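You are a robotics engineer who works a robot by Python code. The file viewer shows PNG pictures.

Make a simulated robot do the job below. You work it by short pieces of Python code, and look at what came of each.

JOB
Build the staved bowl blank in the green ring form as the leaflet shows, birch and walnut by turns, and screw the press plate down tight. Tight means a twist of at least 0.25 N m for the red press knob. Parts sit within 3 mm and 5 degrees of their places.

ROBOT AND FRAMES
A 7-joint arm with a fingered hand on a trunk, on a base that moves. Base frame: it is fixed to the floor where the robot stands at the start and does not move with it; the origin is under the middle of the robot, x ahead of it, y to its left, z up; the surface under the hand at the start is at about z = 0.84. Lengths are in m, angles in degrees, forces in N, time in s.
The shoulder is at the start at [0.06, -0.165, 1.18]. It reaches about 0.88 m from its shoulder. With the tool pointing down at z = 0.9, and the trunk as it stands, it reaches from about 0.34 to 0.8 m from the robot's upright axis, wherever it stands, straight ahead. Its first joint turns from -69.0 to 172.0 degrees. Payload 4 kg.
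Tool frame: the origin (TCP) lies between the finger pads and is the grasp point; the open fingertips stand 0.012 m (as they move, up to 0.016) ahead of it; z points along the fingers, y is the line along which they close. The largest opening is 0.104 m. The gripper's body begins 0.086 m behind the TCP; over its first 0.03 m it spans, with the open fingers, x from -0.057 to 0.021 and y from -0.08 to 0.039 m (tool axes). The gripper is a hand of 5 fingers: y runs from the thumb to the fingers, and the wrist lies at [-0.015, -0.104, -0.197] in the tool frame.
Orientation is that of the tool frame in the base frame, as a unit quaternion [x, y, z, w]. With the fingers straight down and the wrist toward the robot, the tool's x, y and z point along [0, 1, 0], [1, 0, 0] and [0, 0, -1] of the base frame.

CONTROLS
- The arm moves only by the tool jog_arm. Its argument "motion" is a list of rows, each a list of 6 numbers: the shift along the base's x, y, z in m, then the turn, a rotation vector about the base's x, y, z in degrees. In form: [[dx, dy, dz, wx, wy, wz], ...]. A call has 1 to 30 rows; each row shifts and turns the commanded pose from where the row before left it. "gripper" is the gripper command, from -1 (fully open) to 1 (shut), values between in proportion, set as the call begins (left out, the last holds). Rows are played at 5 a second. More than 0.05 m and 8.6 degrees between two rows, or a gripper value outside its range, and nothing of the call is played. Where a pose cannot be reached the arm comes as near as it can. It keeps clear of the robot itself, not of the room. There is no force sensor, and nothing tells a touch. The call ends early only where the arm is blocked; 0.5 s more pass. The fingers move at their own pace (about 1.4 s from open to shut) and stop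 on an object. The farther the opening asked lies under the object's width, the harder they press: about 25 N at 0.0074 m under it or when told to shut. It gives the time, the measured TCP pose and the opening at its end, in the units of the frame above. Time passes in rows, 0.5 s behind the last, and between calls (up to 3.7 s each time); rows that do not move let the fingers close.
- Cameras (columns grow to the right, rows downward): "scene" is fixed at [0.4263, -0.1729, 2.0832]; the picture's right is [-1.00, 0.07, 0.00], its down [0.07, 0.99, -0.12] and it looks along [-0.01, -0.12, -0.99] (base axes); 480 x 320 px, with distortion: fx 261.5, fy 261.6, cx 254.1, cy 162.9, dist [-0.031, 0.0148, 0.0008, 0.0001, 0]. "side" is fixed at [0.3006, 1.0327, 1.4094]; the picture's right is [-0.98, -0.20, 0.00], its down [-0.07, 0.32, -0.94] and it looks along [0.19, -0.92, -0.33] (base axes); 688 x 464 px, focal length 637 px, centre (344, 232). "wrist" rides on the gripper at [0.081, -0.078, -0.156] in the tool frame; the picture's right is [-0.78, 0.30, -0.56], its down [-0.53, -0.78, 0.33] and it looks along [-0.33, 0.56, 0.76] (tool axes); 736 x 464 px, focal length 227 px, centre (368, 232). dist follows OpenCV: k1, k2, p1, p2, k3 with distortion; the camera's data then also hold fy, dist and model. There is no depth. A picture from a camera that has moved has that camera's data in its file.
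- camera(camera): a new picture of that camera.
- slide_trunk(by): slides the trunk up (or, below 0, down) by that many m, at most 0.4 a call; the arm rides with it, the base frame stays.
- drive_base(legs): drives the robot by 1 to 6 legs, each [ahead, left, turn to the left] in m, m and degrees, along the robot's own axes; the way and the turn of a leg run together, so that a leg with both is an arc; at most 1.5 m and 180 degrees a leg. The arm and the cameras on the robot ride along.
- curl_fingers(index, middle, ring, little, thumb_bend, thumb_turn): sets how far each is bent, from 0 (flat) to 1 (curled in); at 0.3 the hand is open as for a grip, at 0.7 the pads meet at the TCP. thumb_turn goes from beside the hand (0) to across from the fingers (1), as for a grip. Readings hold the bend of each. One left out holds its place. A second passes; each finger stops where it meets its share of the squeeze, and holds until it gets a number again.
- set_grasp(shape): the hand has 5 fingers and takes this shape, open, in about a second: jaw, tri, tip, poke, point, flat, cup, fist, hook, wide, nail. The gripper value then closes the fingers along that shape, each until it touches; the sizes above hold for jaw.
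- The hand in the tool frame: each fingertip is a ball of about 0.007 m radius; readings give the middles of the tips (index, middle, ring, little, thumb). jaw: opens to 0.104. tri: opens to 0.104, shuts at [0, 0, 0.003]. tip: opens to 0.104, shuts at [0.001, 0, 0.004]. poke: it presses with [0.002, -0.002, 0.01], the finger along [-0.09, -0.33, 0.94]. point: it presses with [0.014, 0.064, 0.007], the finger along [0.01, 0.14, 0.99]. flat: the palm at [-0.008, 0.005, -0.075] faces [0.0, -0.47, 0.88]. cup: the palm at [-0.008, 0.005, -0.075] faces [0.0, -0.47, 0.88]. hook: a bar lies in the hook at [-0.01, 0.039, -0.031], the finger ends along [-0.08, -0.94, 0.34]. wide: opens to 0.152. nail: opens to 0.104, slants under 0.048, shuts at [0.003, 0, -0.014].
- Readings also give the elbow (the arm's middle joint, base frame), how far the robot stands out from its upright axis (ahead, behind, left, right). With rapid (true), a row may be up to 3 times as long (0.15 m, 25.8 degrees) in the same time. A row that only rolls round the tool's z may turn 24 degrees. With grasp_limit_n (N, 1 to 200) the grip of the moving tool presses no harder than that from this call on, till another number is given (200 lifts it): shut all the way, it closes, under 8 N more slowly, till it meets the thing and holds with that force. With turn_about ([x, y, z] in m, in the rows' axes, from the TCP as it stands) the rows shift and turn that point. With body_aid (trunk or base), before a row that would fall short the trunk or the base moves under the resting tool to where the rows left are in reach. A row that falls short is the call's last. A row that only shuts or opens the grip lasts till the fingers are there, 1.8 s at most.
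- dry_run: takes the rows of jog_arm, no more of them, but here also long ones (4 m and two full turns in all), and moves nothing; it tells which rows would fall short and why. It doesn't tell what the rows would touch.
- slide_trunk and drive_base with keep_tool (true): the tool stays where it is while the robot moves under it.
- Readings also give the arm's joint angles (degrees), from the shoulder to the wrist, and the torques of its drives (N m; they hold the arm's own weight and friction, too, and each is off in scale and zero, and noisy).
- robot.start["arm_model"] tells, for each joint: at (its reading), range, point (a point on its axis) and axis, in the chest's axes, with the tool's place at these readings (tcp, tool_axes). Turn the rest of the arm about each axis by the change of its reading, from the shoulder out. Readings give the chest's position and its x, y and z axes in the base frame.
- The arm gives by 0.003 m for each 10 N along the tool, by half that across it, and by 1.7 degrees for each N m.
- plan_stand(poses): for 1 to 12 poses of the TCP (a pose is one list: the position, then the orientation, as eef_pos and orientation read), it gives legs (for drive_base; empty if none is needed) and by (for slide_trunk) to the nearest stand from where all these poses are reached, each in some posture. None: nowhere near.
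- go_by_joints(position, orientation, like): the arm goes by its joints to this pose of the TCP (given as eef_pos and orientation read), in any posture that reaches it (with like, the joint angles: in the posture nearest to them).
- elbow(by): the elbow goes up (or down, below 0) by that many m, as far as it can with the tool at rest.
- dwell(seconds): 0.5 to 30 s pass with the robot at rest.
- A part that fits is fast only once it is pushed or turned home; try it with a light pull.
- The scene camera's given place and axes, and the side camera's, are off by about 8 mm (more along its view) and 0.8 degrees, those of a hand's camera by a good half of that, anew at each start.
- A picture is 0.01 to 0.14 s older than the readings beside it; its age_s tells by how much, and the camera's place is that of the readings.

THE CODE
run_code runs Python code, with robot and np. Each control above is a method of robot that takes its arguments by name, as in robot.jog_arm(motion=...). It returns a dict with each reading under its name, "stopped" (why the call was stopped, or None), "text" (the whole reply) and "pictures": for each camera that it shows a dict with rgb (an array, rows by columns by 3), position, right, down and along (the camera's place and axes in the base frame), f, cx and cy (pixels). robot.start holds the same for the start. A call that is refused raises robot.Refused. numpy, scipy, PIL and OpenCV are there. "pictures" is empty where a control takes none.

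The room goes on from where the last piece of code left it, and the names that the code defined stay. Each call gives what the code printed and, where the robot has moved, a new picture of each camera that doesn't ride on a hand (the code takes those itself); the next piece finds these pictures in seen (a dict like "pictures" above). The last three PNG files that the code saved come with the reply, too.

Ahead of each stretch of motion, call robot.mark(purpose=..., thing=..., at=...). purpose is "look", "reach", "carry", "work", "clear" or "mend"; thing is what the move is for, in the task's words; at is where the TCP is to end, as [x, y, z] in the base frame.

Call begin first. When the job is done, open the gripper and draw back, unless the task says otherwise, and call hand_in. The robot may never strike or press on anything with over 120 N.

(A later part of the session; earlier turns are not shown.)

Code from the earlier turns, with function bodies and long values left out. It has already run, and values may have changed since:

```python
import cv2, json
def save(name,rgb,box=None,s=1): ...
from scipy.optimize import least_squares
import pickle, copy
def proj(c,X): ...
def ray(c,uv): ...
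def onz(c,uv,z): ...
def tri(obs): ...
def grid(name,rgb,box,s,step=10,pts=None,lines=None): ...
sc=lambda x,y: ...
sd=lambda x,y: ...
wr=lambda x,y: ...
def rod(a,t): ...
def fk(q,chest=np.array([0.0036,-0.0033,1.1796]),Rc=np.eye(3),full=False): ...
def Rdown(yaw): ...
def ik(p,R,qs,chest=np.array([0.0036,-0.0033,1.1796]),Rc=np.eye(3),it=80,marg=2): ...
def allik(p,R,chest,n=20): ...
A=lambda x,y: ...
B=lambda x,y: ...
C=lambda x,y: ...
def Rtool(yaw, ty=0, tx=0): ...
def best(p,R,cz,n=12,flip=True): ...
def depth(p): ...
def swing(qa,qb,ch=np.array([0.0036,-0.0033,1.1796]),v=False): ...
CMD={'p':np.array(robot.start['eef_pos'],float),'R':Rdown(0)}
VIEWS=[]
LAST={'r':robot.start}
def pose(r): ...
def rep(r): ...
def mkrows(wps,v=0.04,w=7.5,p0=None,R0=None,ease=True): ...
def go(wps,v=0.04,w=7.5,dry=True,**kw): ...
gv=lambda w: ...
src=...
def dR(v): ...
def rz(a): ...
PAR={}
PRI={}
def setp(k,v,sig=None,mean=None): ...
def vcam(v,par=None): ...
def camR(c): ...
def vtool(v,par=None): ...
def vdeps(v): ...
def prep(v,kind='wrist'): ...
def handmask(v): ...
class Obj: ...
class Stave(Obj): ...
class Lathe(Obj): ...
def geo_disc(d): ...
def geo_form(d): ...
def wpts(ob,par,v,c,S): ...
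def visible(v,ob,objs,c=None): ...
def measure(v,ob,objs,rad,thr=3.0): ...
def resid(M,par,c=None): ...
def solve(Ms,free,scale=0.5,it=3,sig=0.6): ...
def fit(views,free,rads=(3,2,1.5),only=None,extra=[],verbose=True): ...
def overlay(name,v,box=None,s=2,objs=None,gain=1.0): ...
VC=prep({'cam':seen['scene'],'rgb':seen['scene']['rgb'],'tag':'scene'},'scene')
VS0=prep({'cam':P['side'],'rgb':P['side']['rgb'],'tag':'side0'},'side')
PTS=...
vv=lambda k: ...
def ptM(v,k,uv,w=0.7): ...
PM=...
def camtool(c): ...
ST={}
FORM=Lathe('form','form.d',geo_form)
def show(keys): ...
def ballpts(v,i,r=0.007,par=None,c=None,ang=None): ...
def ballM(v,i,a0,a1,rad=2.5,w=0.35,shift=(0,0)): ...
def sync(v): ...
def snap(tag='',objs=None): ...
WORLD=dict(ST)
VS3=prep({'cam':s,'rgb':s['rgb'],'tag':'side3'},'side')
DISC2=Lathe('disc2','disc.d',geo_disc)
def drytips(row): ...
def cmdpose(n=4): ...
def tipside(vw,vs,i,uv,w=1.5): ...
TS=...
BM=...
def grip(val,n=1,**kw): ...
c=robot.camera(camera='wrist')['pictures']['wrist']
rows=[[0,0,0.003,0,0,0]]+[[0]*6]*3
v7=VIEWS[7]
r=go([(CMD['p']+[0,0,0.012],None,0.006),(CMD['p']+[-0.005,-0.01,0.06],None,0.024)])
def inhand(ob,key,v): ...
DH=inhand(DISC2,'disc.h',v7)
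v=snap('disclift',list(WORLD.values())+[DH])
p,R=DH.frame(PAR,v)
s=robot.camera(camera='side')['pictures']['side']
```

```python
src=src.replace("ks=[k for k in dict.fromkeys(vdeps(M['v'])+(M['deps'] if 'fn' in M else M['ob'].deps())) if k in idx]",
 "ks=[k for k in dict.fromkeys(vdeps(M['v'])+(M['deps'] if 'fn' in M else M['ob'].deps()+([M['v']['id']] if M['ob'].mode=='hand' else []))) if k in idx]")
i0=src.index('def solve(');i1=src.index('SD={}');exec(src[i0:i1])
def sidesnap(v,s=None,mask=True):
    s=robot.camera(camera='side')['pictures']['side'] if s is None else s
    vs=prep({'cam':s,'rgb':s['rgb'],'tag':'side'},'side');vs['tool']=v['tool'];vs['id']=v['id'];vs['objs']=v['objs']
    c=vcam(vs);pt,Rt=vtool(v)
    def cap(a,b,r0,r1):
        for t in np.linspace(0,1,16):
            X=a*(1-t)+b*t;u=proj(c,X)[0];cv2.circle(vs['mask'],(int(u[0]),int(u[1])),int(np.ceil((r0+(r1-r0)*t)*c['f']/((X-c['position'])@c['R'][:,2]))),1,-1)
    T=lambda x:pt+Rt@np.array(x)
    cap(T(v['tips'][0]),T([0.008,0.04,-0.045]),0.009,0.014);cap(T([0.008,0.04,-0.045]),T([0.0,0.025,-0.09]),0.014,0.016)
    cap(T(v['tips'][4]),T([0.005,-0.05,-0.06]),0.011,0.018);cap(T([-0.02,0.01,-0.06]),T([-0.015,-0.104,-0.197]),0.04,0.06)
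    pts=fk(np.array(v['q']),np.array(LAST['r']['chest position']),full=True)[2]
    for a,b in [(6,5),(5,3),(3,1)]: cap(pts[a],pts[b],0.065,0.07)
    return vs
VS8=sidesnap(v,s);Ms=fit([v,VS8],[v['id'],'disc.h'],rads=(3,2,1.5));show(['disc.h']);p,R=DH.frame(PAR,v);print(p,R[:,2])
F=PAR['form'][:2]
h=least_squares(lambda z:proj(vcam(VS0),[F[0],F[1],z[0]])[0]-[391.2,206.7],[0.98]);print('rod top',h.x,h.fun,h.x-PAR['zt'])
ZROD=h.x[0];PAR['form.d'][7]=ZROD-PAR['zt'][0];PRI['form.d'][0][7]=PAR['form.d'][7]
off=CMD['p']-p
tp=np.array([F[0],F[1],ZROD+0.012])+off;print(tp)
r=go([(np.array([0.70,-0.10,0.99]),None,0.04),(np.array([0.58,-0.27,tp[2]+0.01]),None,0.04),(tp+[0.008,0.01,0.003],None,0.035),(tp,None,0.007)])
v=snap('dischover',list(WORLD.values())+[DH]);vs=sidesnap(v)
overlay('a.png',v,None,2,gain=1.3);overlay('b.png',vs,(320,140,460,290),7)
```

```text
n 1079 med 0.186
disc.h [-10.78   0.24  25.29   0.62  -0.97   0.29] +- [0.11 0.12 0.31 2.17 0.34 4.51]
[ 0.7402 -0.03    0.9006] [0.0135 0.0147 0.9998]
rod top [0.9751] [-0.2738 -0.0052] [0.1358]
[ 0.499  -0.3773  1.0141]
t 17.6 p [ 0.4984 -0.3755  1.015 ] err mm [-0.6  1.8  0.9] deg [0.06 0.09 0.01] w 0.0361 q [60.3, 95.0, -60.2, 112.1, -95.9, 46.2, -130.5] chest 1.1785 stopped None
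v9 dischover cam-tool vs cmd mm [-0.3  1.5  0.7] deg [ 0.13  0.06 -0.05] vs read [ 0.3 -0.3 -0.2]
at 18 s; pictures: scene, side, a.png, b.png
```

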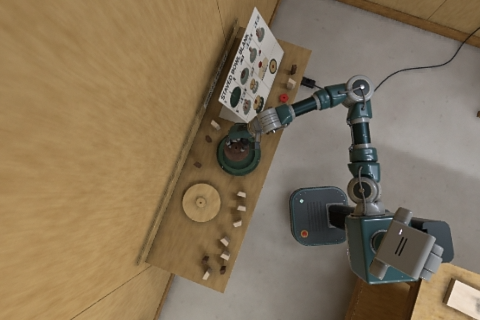

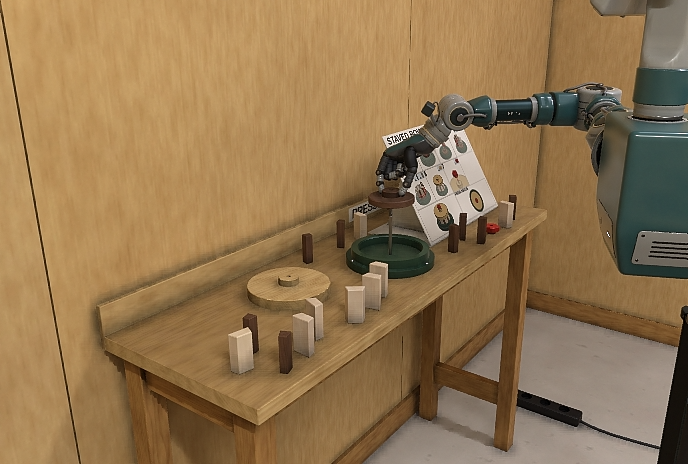

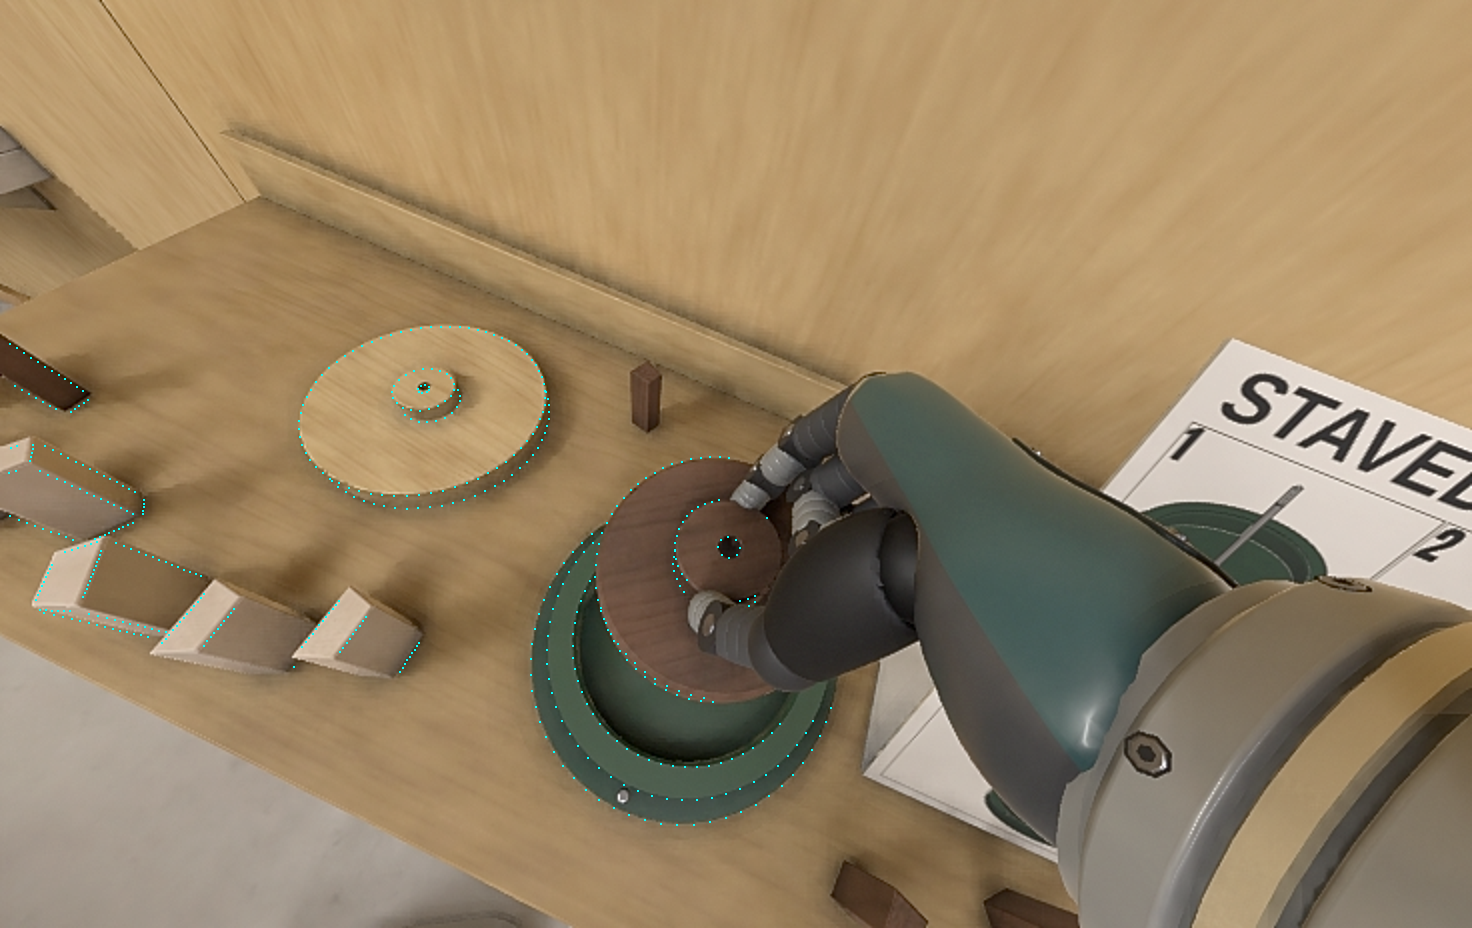

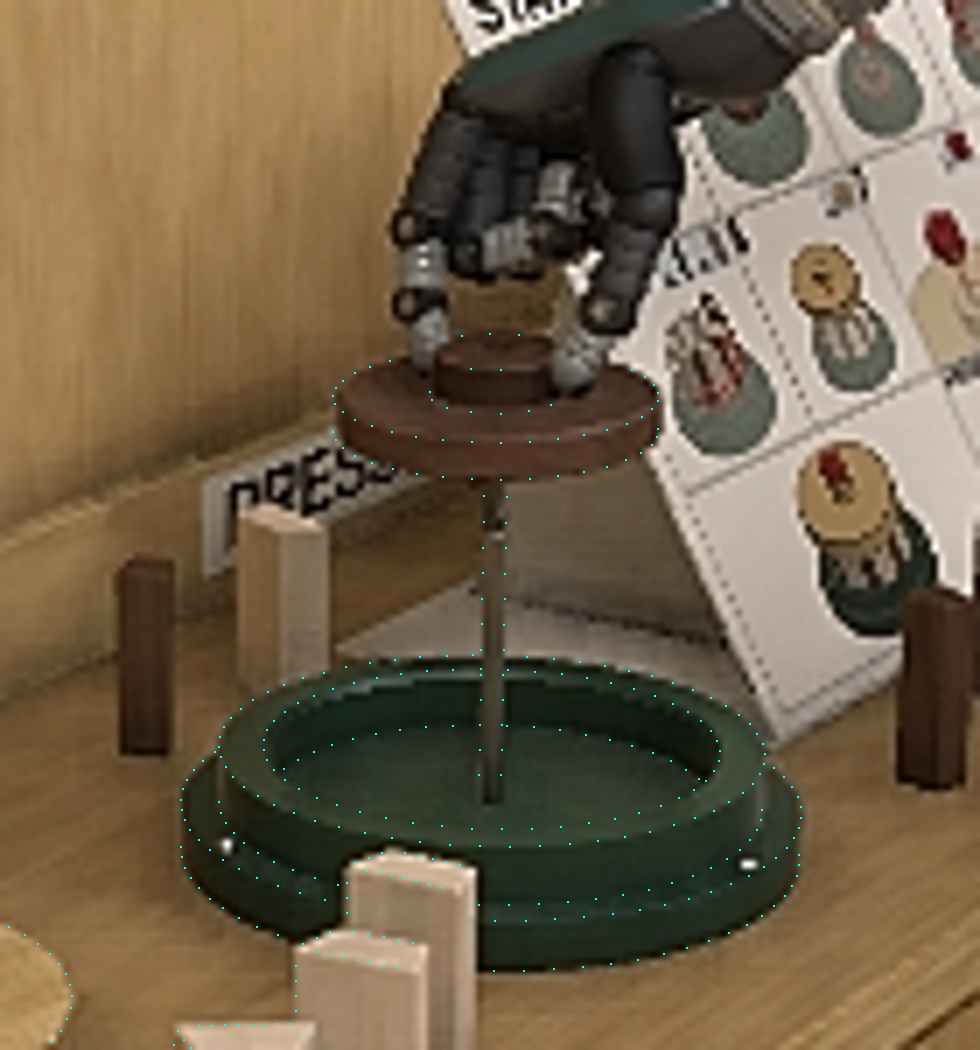

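```python
VS9=vs;v9=v
allfree=lambda: ['he','side','scene','zt','H','B.d','W.d','disc','disc2','disc.d','plate','plate.d','form','form.d','tipr']+list(ST)+list(PTS)+[x['id'] for x in VIEWS]
PRI.update({x['id']:(np.zeros(6),np.array([0.001]*3+[np.radians(0.1)]*3)) for x in VIEWS});SP=0.001;SR=0.1
Ms=fit(VIEWS+[VS0,VS8,VS9],allfree()+['disc.h'],rads=(3,2,1.5,1.5),extra=PM+BM+TS)
show(['he']+[x['id'] for x in VIEWS]+['zt','H','B.d','W.d','disc.d','plate.d','form','form.d','disc.h'])
p,R=DH.frame(PAR,v);print('hole bottom - rod',(p-[*PAR['form'][:2],PAR['zt'][0]+PAR['form.d'][7]])*1000,'axis',R[:,2])
overlay('a.png',v,(250,210,440,420),6,gain=1.5)
```

```text
n 5943 med 0.168
he [-2.49  3.36  4.04 -0.08  0.06  0.29] +- [0.59 0.65 0.56 0.06 0.05 0.1 ]
v0 [-0.05 -0.1   0.53 -0.02  0.01  0.03] +- [0.63 0.62 0.59 0.06 0.07 0.05]
v1 [ 1.45 -0.77 -0.44  0.01 -0.03 -0.12] +- [0.39 0.39 0.4  0.06 0.06 0.04]
v2 [ 0.87 -0.26 -0.16  0.03  0.08 -0.04] +- [0.42 0.42 0.38 0.08 0.08 0.06]
v3 [ 0.14  0.75 -0.63  0.01 -0.01  0.03] +- [0.42 0.45 0.49 0.1  0.1  0.06]
v4 [-0.52 -0.42  1.39  0.04 -0.04  0.01] +- [0.35 0.35 0.37 0.08 0.07 0.05]
v5 [-0.93  0.98 -0.32  0.03 -0.    0.06] +- [0.35 0.35 0.37 0.08 0.07 0.05]
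v6 [-0.91  0.51 -0.25  0.03 -0.03  0.03] +- [0.35 0.35 0.37 0.08 0.07 0.05]
v7 [ 0.56  0.74 -0.77 -0.03  0.01 -0.08] +- [0.35 0.35 0.37 0.08 0.07 0.05]
v8 [-0.64 -1.09  0.59  0.    0.03 -0.02] +- [0.35 0.37 0.36 0.07 0.07 0.05]
v9 [-0.27 -0.18  0.17 -0.11 -0.05  0.09] +- [0.66 0.66 0.41 0.06 0.06 0.04]
zt [839.12] +- [0.71]
H [68.67] +- [0.15]
B.d [38.52 28.68 17.81] +- [0.11 0.12 0.06]
W.d [19.55 14.01 18.03] +- [0.08 0.12 0.07]
disc.d [53.33 12.24 21.8  14.75  4.58] +- [0.11 0.19 0.06 0.16 0.08]
plate.d [87.91 20.41 21.59 14.73  3.86] +- [0.16 0.16 0.13 0.25 0.37]
form [ 499.98 -375.89   -0.  ] +- [0.83 0.89 1.15]
form.d [ 15.92 104.92  16.86  91.87  77.27  37.14   3.67 135.86] +- [0.3  0.19 0.25 0.17 0.16 0.2  0.13 4.  ]
disc.h [-10.93   0.3   25.26   0.55  -1.05   0.26] +- [0.58 0.63 0.57 2.16 0.26 4.51]
hole bottom - rod [-0.9953  0.5532 12.493 ] axis [0.012  0.0151 0.9998]
at 18 s; pictures: a.png
```

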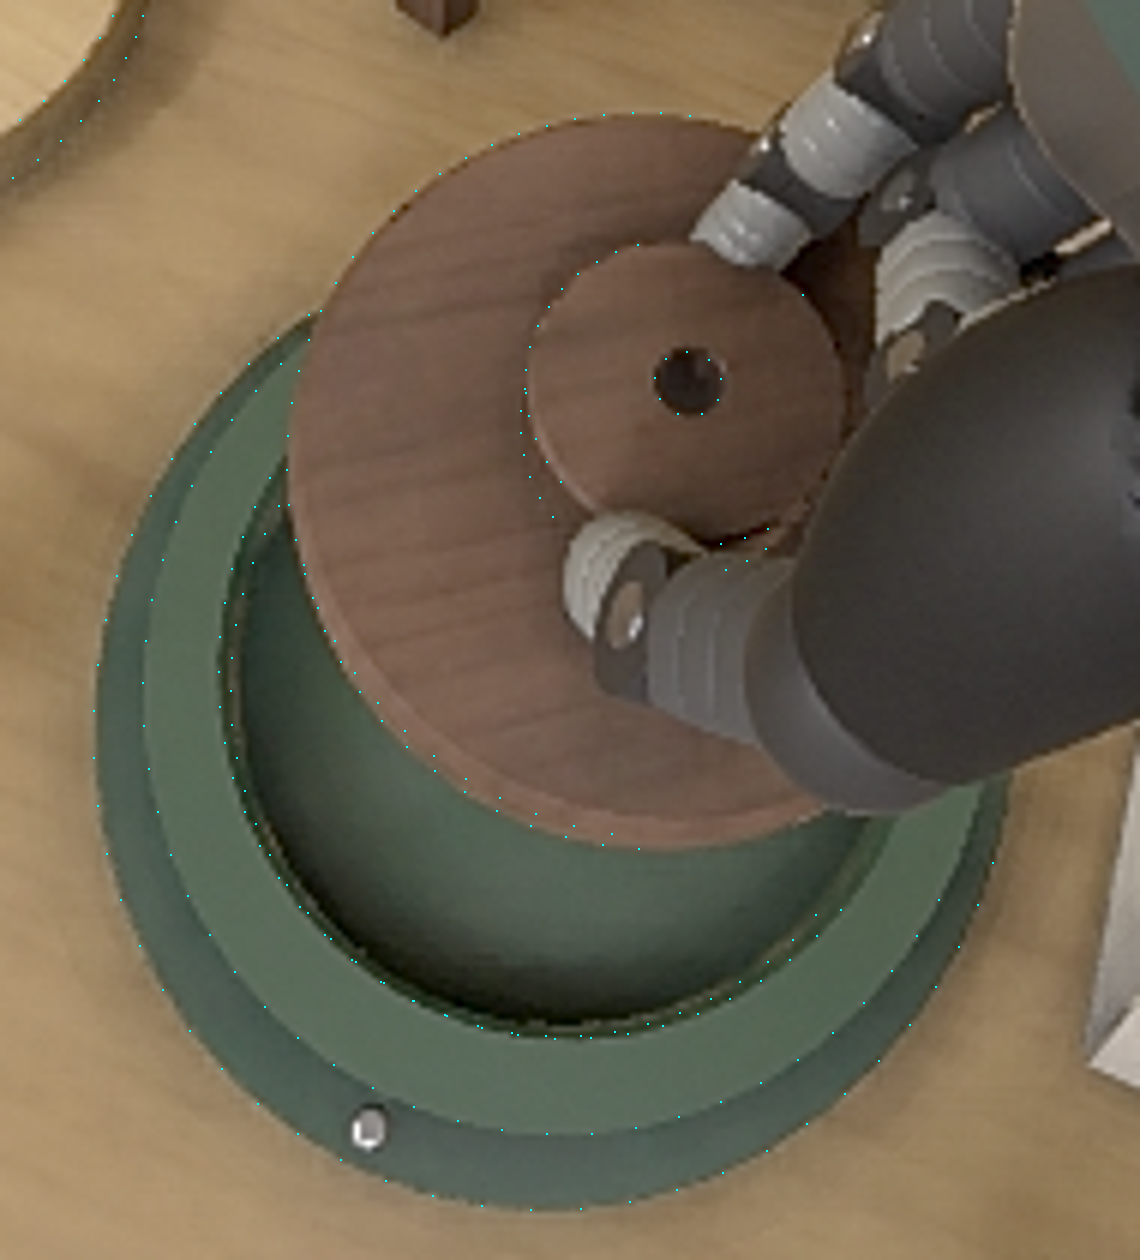

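```python
def align(v,ob,pgoal,Rgoal=None,level=True):
    # command pose that brings the held object's origin to pgoal
    p,R=ob.frame(PAR,v);pt,Rt=vtool(v)
    if Rgoal is not None: D=Rgoal@R.T
    elif level:
        a=np.cross(R[:,2],[0,0,1]);D=dR(a)
    else: D=np.eye(3)
    pn=np.array(pgoal)+D@(pt-p)
    return CMD['p']+(pn-pt),D@CMD['R']
F=PAR['form'][:2];ZROD=PAR['zt'][0]+PAR['form.d'][7];ZF=PAR['zt'][0]+PAR['form.d'][0]
pn,Rn=align(v,DH,[*F,ZROD+0.003])
r=go([(pn,Rn,0.004)])
v=snap('dischover2',list(WORLD.values())+[DH]);vs=sidesnap(v)
Ms=fit([v,vs],[v['id'],'disc.h'],rads=(3,2,1.5));show([v['id'],'disc.h'])
p,R=DH.frame(PAR,v);print('hole bottom - rod',(p-[*F,ZROD])*1000,'axis',R[:,2])
```

```text
t 18.6 p [ 0.4987 -0.3778  1.0059] err mm [-1.   0.5  1.3] deg [-0.15  0.22  0.08] w 0.0361 q [59.2, 95.4, -61.5, 112.0, -96.0, 43.2, -130.6] chest 1.1785 stopped None
v10 dischover2 cam-tool vs cmd mm [-1.6  1.2  0.1] deg [-0.23  0.3   0.12] vs read [-0.6  0.8 -1.2]
n 1355 med 0.17
v10 [-0.07  0.5  -0.56 -0.05 -0.06 -0.04] +- [0.14 0.14 0.22 0.04 0.04 0.02]
disc.h [-10.9    0.16  24.94   0.51  -1.17   0.25] +- [0.12 0.13 0.35 2.18 0.37 4.51]
hole bottom - rod [-1.3678  0.2007  1.9485] axis [0.0039 0.0076 1.    ]
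at 19 s; pictures: scene, side
```

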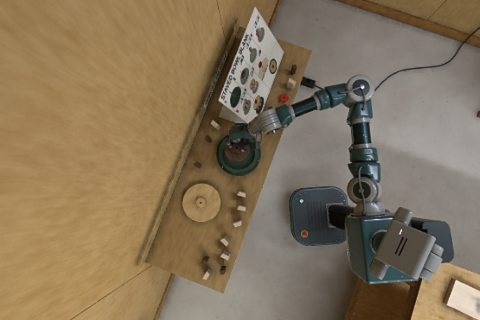

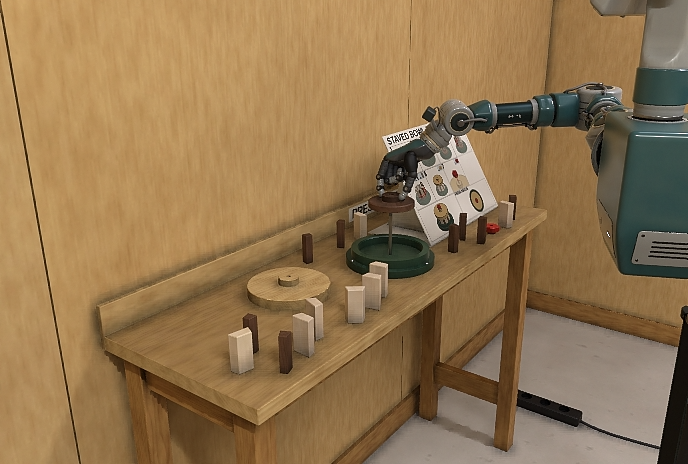

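```python
r=go([(CMD['p']+[0.0015,-0.0002,0],None,0.004),(CMD['p']+[0.0015,-0.0002,-0.008],None,0.003)])
v=snap('discin',list(WORLD.values())+[DH]);vs=sidesnap(v)
Ms=fit([v,vs],[v['id'],'disc.h'],rads=(3,2,1.5));show([v['id'],'disc.h'])
p,R=DH.frame(PAR,v);print('hole bottom - rod',(p-[*F,ZROD])*1000,'axis',R[:,2])
overlay('a.png',v,(250,210,440,420),5,gain=1.5)
```

```text
t 19.8 p [ 0.4992 -0.3766  0.9975] err mm [-2.   1.9  0.9] deg [-0.21  0.31  0.09] w 0.036 q [58.5, 94.9, -62.1, 111.7, -96.9, 42.2, -130.3] chest 1.1785 stopped None
v11 discin cam-tool vs cmd mm [-0.7  0.9 -0.8] deg [-0.25  0.31  0.04] vs read [ 1.2 -1.  -1.7]
n 1337 med 0.167
v11 [-0.32  0.74 -0.35 -0.05 -0.03  0.03] +- [0.13 0.13 0.21 0.04 0.04 0.02]
disc.h [-11.19   0.07  24.84   0.67  -1.93   0.33] +- [0.12 0.14 0.38 2.21 0.39 4.49]
hole bottom - rod [ 0.5148 -0.3738 -6.7755] axis [0.0121 0.0192 0.9997]
at 20 s; pictures: scene, side, a.png
```

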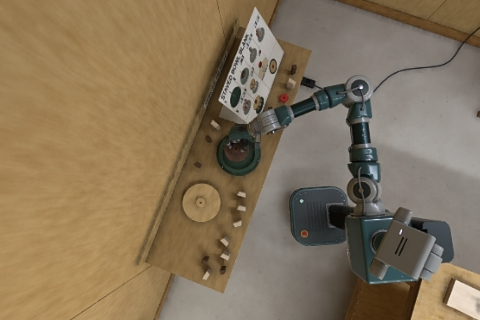

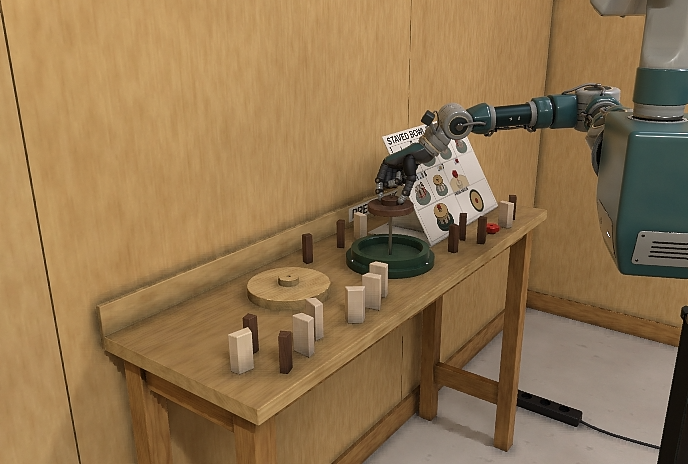

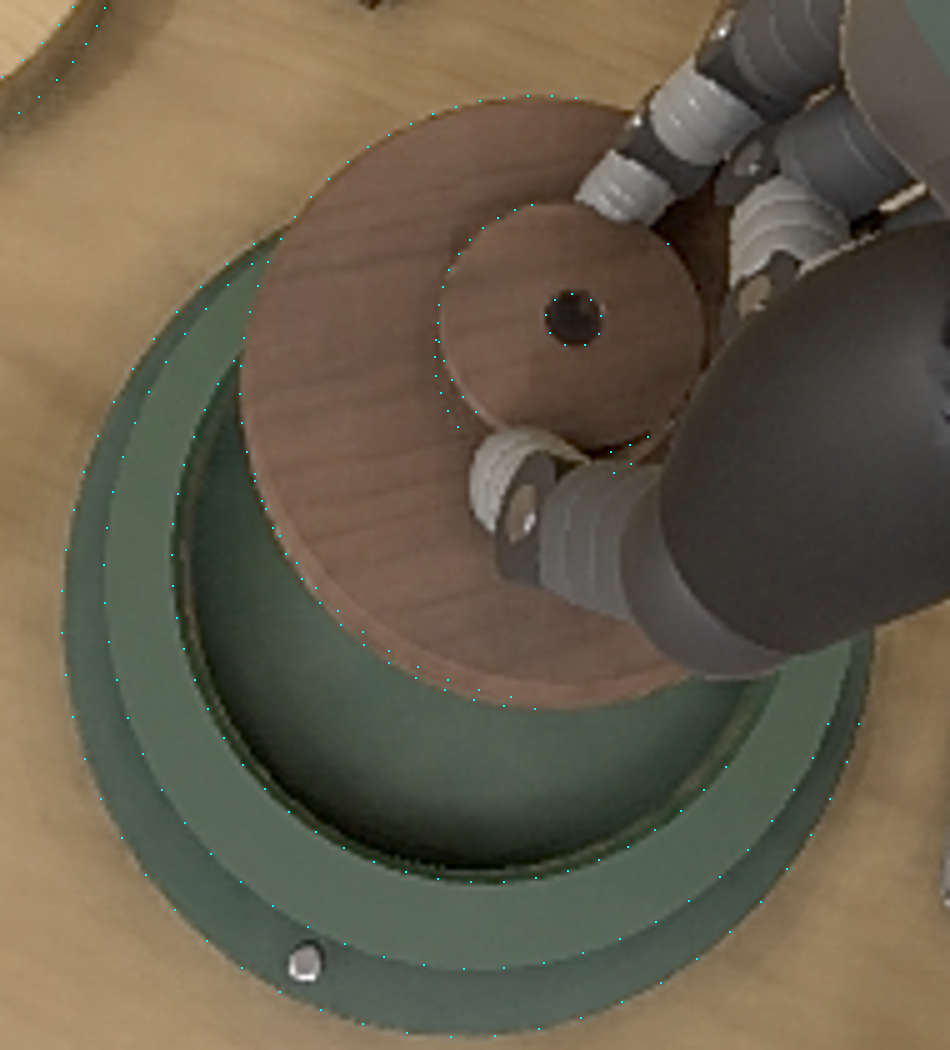

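```python
r=go([(CMD['p']+[-0.0003,0,-0.03],None,0.008),(CMD['p']+[-0.0003,0,-0.075],None,0.012)])
v=snap('discmid',list(WORLD.values())+[DH]);vs=sidesnap(v)
Ms=fit([v,vs],[v['id'],'disc.h'],rads=(3,2,1.5));show([v['id'],'disc.h'])
p,R=DH.frame(PAR,v);print('hole bottom - floor',(p-[*F,ZF])*1000,'axis',R[:,2])
overlay('a.png',v,None,2,gain=1.3);save('b.png',vs['rgb'],(330,130,500,290),6)
```

```text
t 21.9 p [ 0.5    -0.3759  0.9229] err mm [-0.9  2.6  1.3] deg [-0.14  0.26 -0.08] w 0.0358 q [51.9, 92.7, -68.0, 109.8, -105.1, 30.9, -126.1] chest 1.1785 stopped None
v12 discmid cam-tool vs cmd mm [ 0.2  1.3 -0.4] deg [-0.19  0.27  0.08] vs read [ 1.1 -1.3 -1.7]
n 1250 med 0.172
v12 [-1.23  0.11  0.52 -0.11 -0.03  0.04] +- [0.07 0.09 0.15 0.05 0.04 0.02]
disc.h [-11.04  -0.11  25.36   0.29  -0.59   1.21] +- [0.13 0.14 0.38 2.02 0.42 4.15]
hole bottom - floor [ 0.2207 -0.1881 39.0515] axis [ 0.0038 -0.0029  1.    ]
at 22 s; pictures: scene, side, a.png, b.png
```

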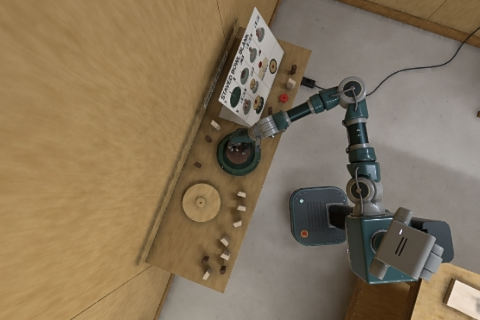

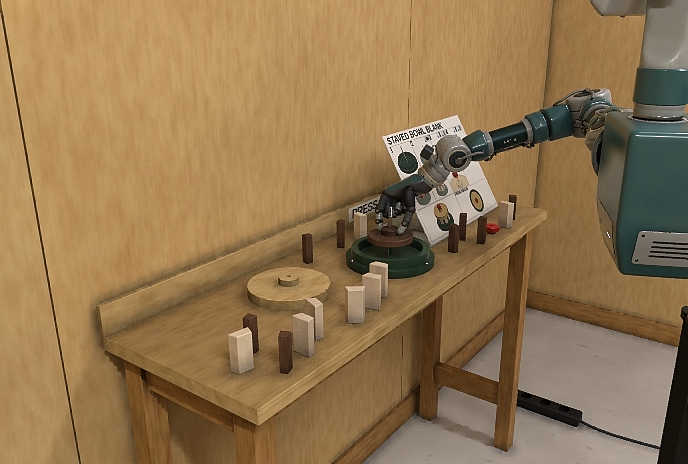

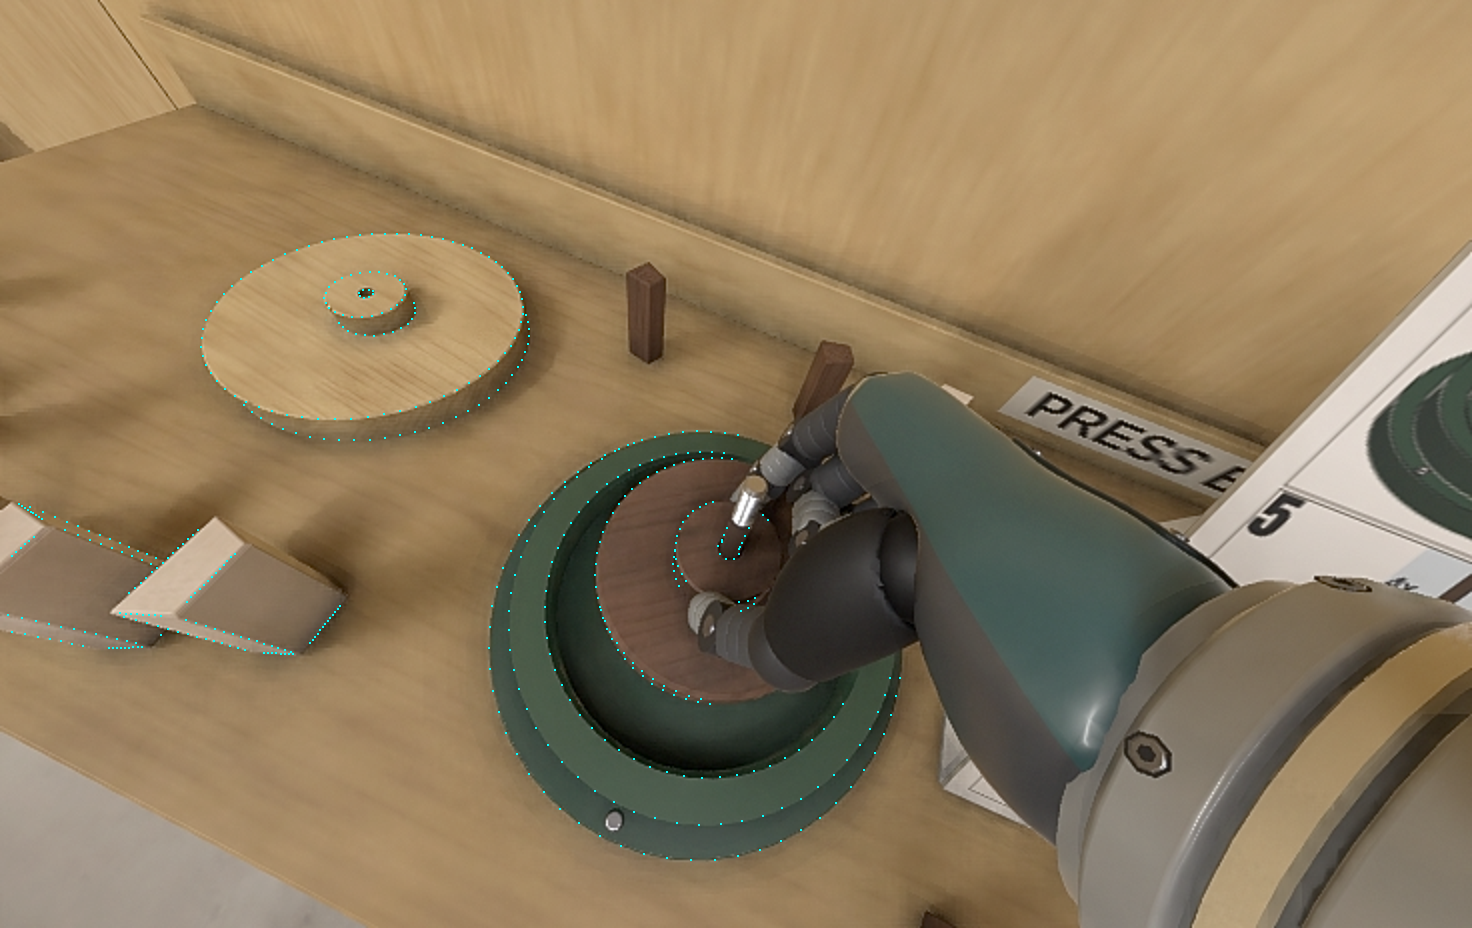

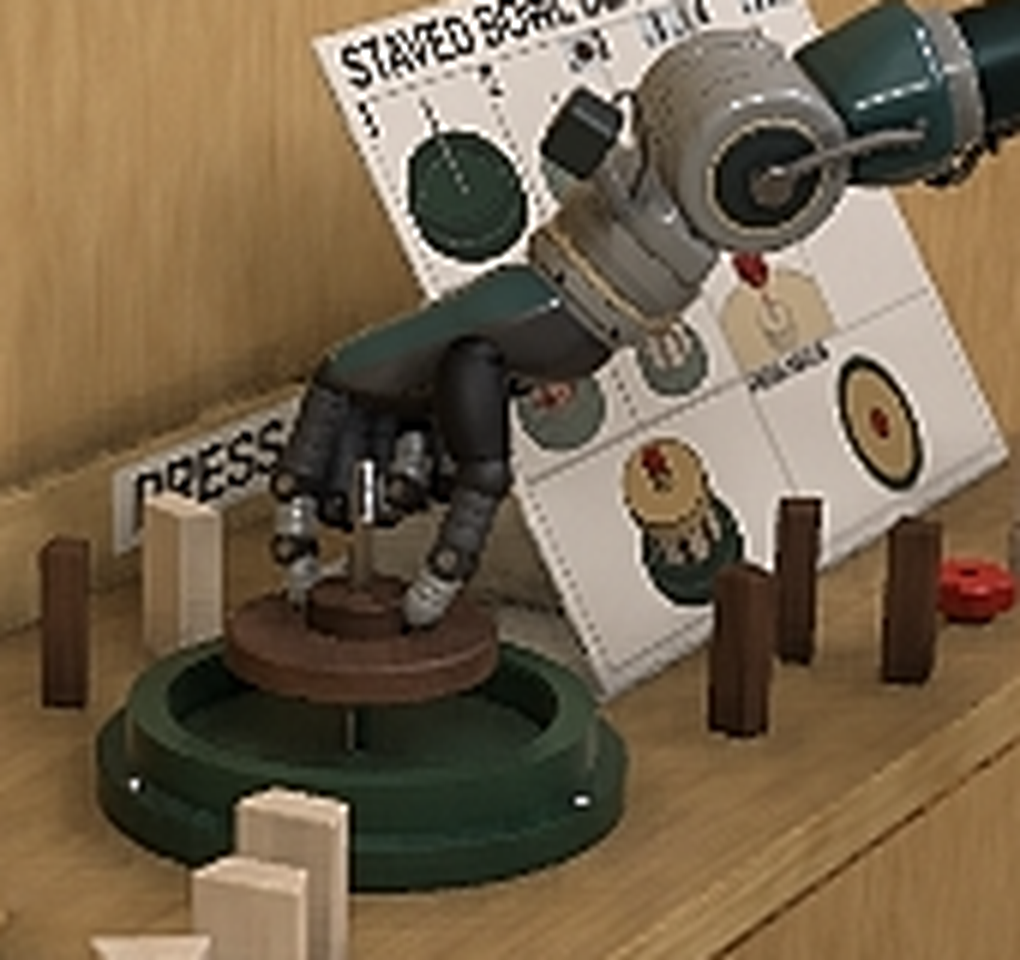

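```python
r=go([(CMD['p']+[0,0,-0.033],None,0.011),(CMD['p']+[0,0,-0.0397],None,0.0035)])
v=snap('discdown',list(WORLD.values())+[DH]);vs=sidesnap(v)
Ms=fit([v,vs],[v['id'],'disc.h'],rads=(3,2,1.5));show([v['id'],'disc.h'])
p,R=DH.frame(PAR,v);print('hole bottom - floor',(p-[*F,ZF])*1000,'axis',R[:,2])
overlay('a.png',v,(200,160,520,464),4,gain=1.5);save('b.png',vs['rgb'],(330,130,500,290),6)
```

```text
t 23.2 p [ 0.4996 -0.3766  0.8858] err mm [-1.3  1.9  3.9] deg [-0.19 -0.11  0.07] w 0.0373 q [48.6, 90.5, -70.6, 107.6, -110.5, 25.5, -122.9] chest 1.1794 stopped None
v13 discdown cam-tool vs cmd mm [-1.3  2.1  3.2] deg [-0.08 -0.08  0.16] vs read [-0.   0.2 -0.7]
n 1246 med 0.187
v13 [ 0.44 -0.96 -0.61 -0.16 -0.07 -0.07] +- [0.05 0.07 0.13 0.04 0.03 0.02]
disc.h [-10.17  -0.64  24.84   1.69  -1.15  -2.36] +- [0.18 0.17 0.39 1.56 0.44 3.33]
hole bottom - floor [0.2647 0.2428 2.6348] axis [-0.0041  0.0068  1.    ]
at 23 s; pictures: scene, side, a.png, b.png
```

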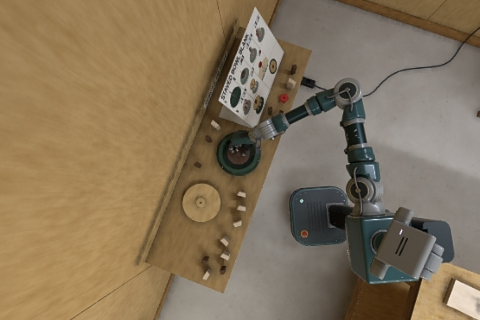

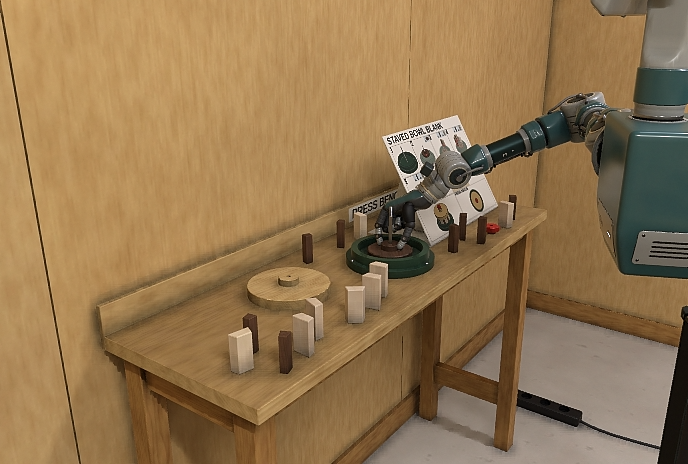

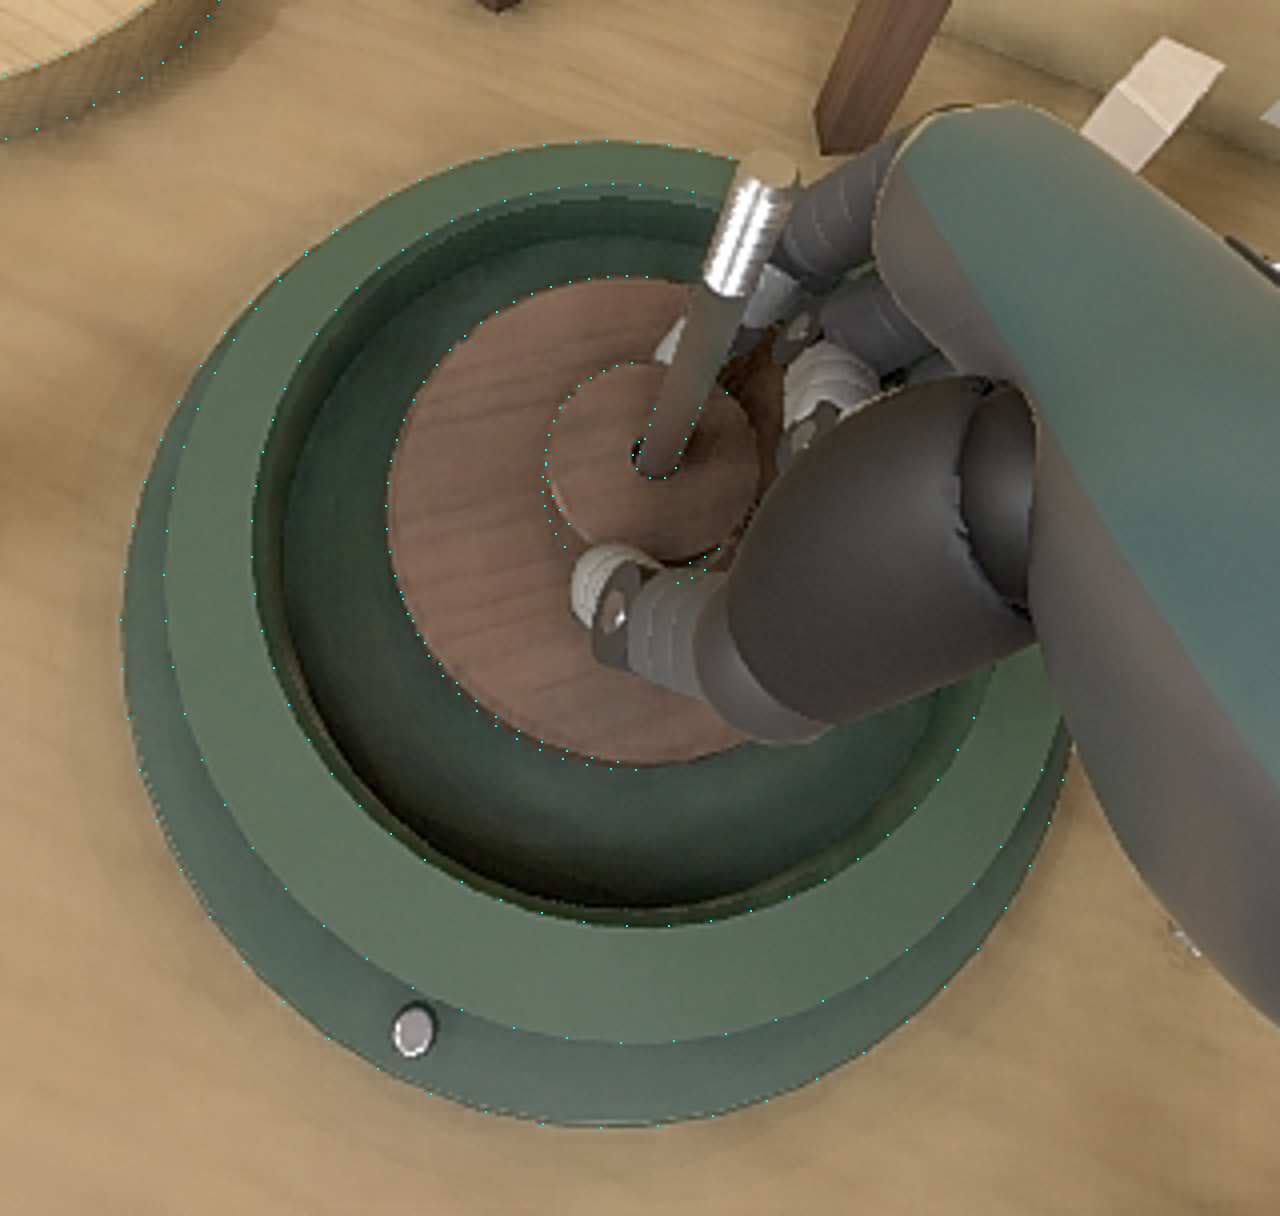

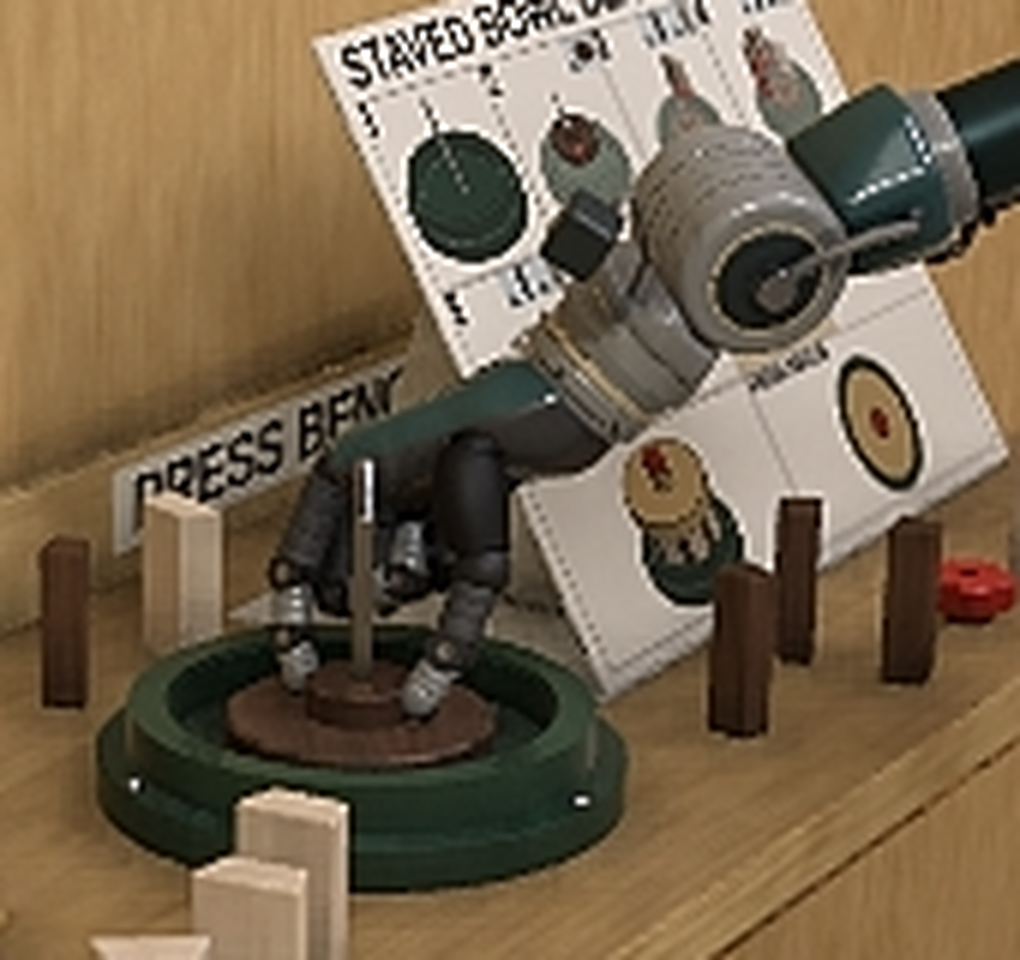

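```python
robot.mark(purpose='clear',thing='walnut base disc',at=(CMD['p']+[0,0,0.125]).tolist())
rows=[[0,0,0.0035,0,0,0],[0,0,0.001,0,0,0],[0,0,0.001,0,0,0]]
r=robot.jog_arm(motion=rows,gripper=gv(0.062));CMD['p']=CMD['p']+[0,0,0.0055];rep(r)
setp('disc3',[*PAR['form'][:2],0],0.003);DISC3=Lathe('disc3','disc.d',geo_disc,mode='form');WORLD['disc']=DISC3
v=snap('discopen')
if r['gripper_width']>0.05:
    r=go([(CMD['p']+[0,0,0.02],None,0.012),(CMD['p']+[0,0,0.12],None,0.035)])
    v=snap('discclear');save('a.png',v['rgb'],None,2)
```

```text
t 24.3 p [ 0.5005 -0.3773  0.8882] err mm [-0.4  1.2  0.8] deg [-0.11 -0.03  0.03] w 0.0583 q [48.8, 90.9, -70.3, 107.8, -109.8, 25.8, -123.4] chest 1.1791 stopped None
v14 discopen cam-tool vs cmd mm [-0.6  2.2  0.4] deg [-0.1  -0.02  0.18] vs read [-0.2  1.  -0.4]
t 26.4 p [ 0.5007 -0.3757  1.0079] err mm [-0.2  2.8  0.5] deg [-0.11 -0.03  0.03] w 0.0616 q [56.3, 95.2, -58.3, 111.7, -95.6, 43.2, -130.7] chest 1.1791 stopped None
v15 discclear cam-tool vs cmd mm [0.4 2.4 0.5] deg [-0.12  0.01  0.15] vs read [ 0.6 -0.4 -0. ]
at 26 s; pictures: scene, side, a.png
```

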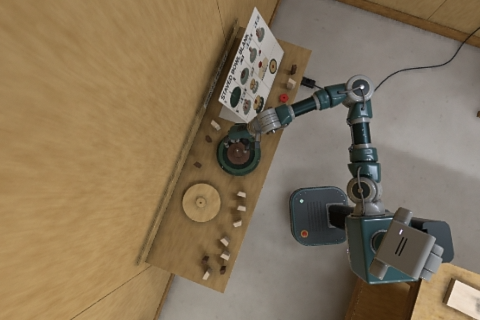

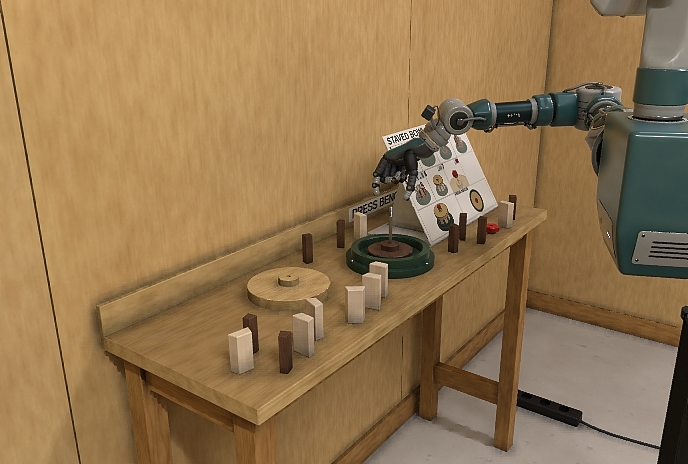

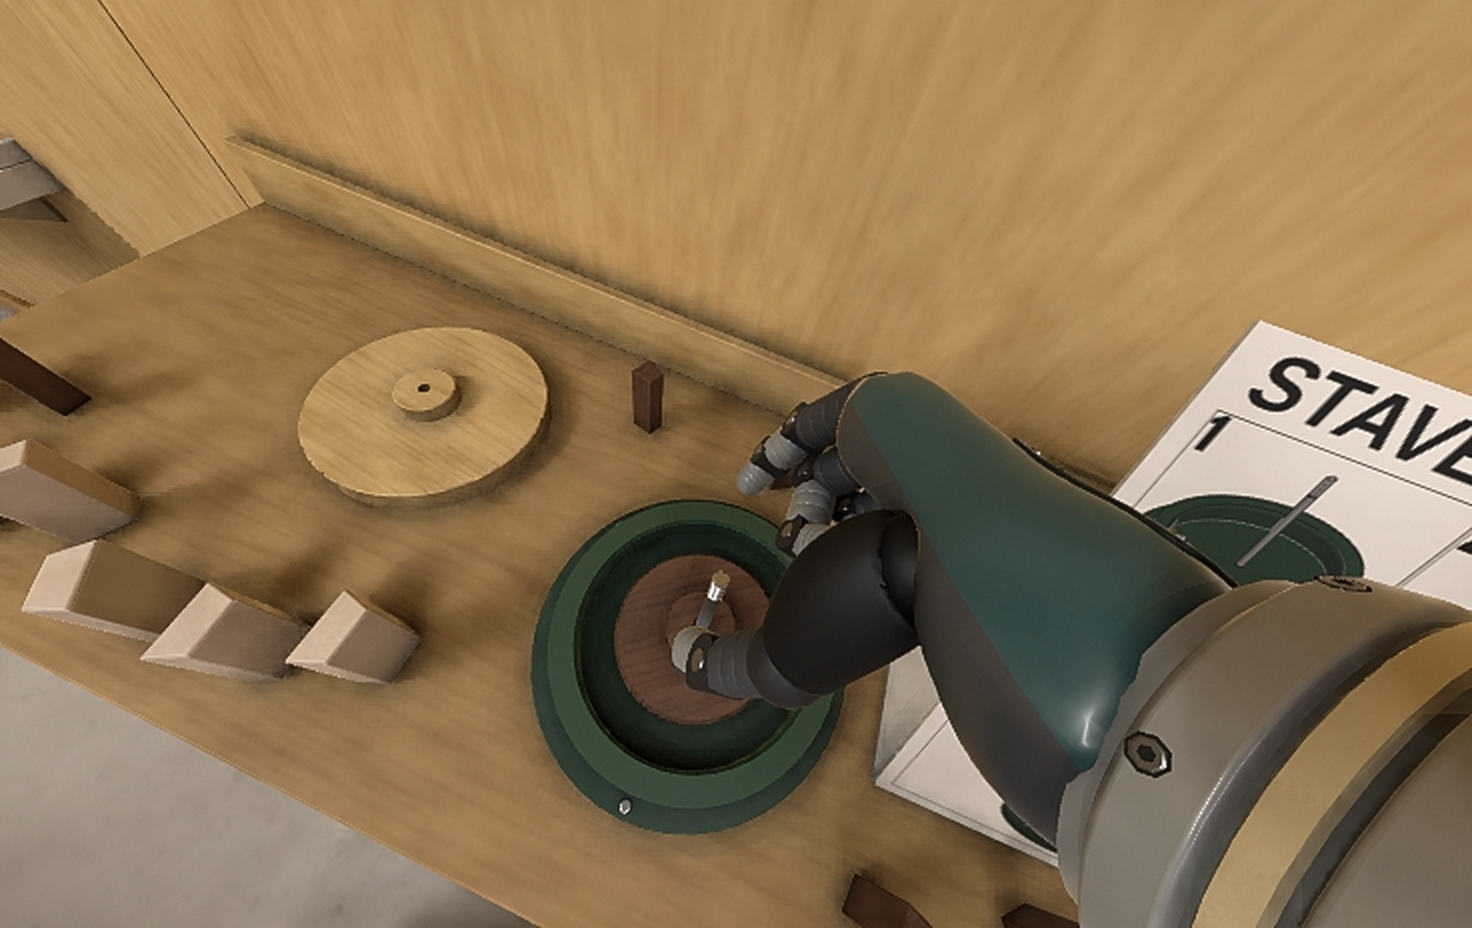

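```python
def geo_form(d):
    zf,Rf,hf,Ro,Rc,zw,rr,zr,Ri,ch=d
    return [(Rc,zw),(Ro,zw),(Rf,hf),(Rf,0),(Ro,hf),(Ri,zf),(Ri,zw-ch)],[(0,Rf,0,hf),(Ri,Ro,hf,zw-ch),(Rc,Ro,zw-ch,zw),(0,Ri,0,zf),(0,rr,zf,zr)],[(rr,zf,zr-0.022)]
FORM.geo=geo_form;d=PAR['form.d'];setp('form.d',[0.018,d[1],d[2],d[3],0.0777,d[5],0.0038,d[7],0.0748,0.003],0.003)
cs=vcam(VS0);cc=vcam(VC);zt=PAR['zt'][0];Hh=PAR['H'][0]
D=lambda x,y:(290+x/6,180+y/6)
cand={'W3':(D(103,325),sc(305,658)),'W4':(D(306,243),sc(351,551)),'B7':(D(423,204),sc(376,495)),'W5':(D(982,270),sc(590,517)),'W6':(D(1040,203),sc(600,437)),'W7':(D(1155,220),sc(645,450)),'B8':(D(1300,134),sc(688,327)),'W8':(D(1337,95),sc(697,268))}
for k,(a,b) in cand.items():
    X,e=tri([(cs,a),(cc,b)]);print(k,X,e,onz(cs,a,zt+Hh))
    setp(k,[X[0],X[1],0],[0.02,0.02,3]);ST[k]=Stave(k,k[0]+'.d');WORLD[k]=ST[k]
new=list(cand)
for x in VIEWS+[VS0,VS8,VS9,VS3]: x['objs']=[o for o in x['objs'] if o.key not in new]+[ST[k] for k in new]
ims=[overlay(None,VIEWS[14],(280,100,520,240),5,objs=[]),overlay(None,VIEWS[0],(320,220,440,464),4,objs=[])]
ims[0].save('a.png');ims[1].save('b.png');overlay('c.png',VIEWS[9],(400,400,560,464),6,objs=[])
```

```text
W3 [ 0.6898 -0.3315  0.9099] [array([0.2, 0. ]), array([-0.1,  0. ])] [ 0.6919 -0.3373  0.9078]
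W4 [ 0.6331 -0.4509  0.9084] [array([0.8, 0.1]), array([-0.5,  0.1])] [ 0.6357 -0.4531  0.9078]
B7 [ 0.5982 -0.5151  0.9079] [array([-0.2, -0. ]), array([ 0.1, -0. ])] [ 0.5978 -0.5152  0.9078]
W5 [ 0.3562 -0.4695  0.9084] [array([ 0.7, -0. ]), array([-0.4,  0.1])] [ 0.3579 -0.4709  0.9078]
W6 [ 0.3366 -0.5633  0.909 ] [array([ 0.6, -0. ]), array([-0.3,  0.1])] [ 0.3382 -0.5665  0.9078]
W7 [ 0.2873 -0.5431  0.9108] [array([ 1. , -0.1]), array([-0.6,  0.1])] [ 0.2897 -0.5516  0.9078]
B8 [ 0.2237 -0.6889  0.9097] [array([ 1.2, -0.1]), array([-0.7,  0.1])] [ 0.2266 -0.6934  0.9078]
W8 [ 0.2053 -0.7624  0.9083] [array([ 1. , -0.1]), array([-0.6,  0.1])] [ 0.208  -0.7623  0.9078]
at 26 s; pictures: a.png, b.png, c.png
```

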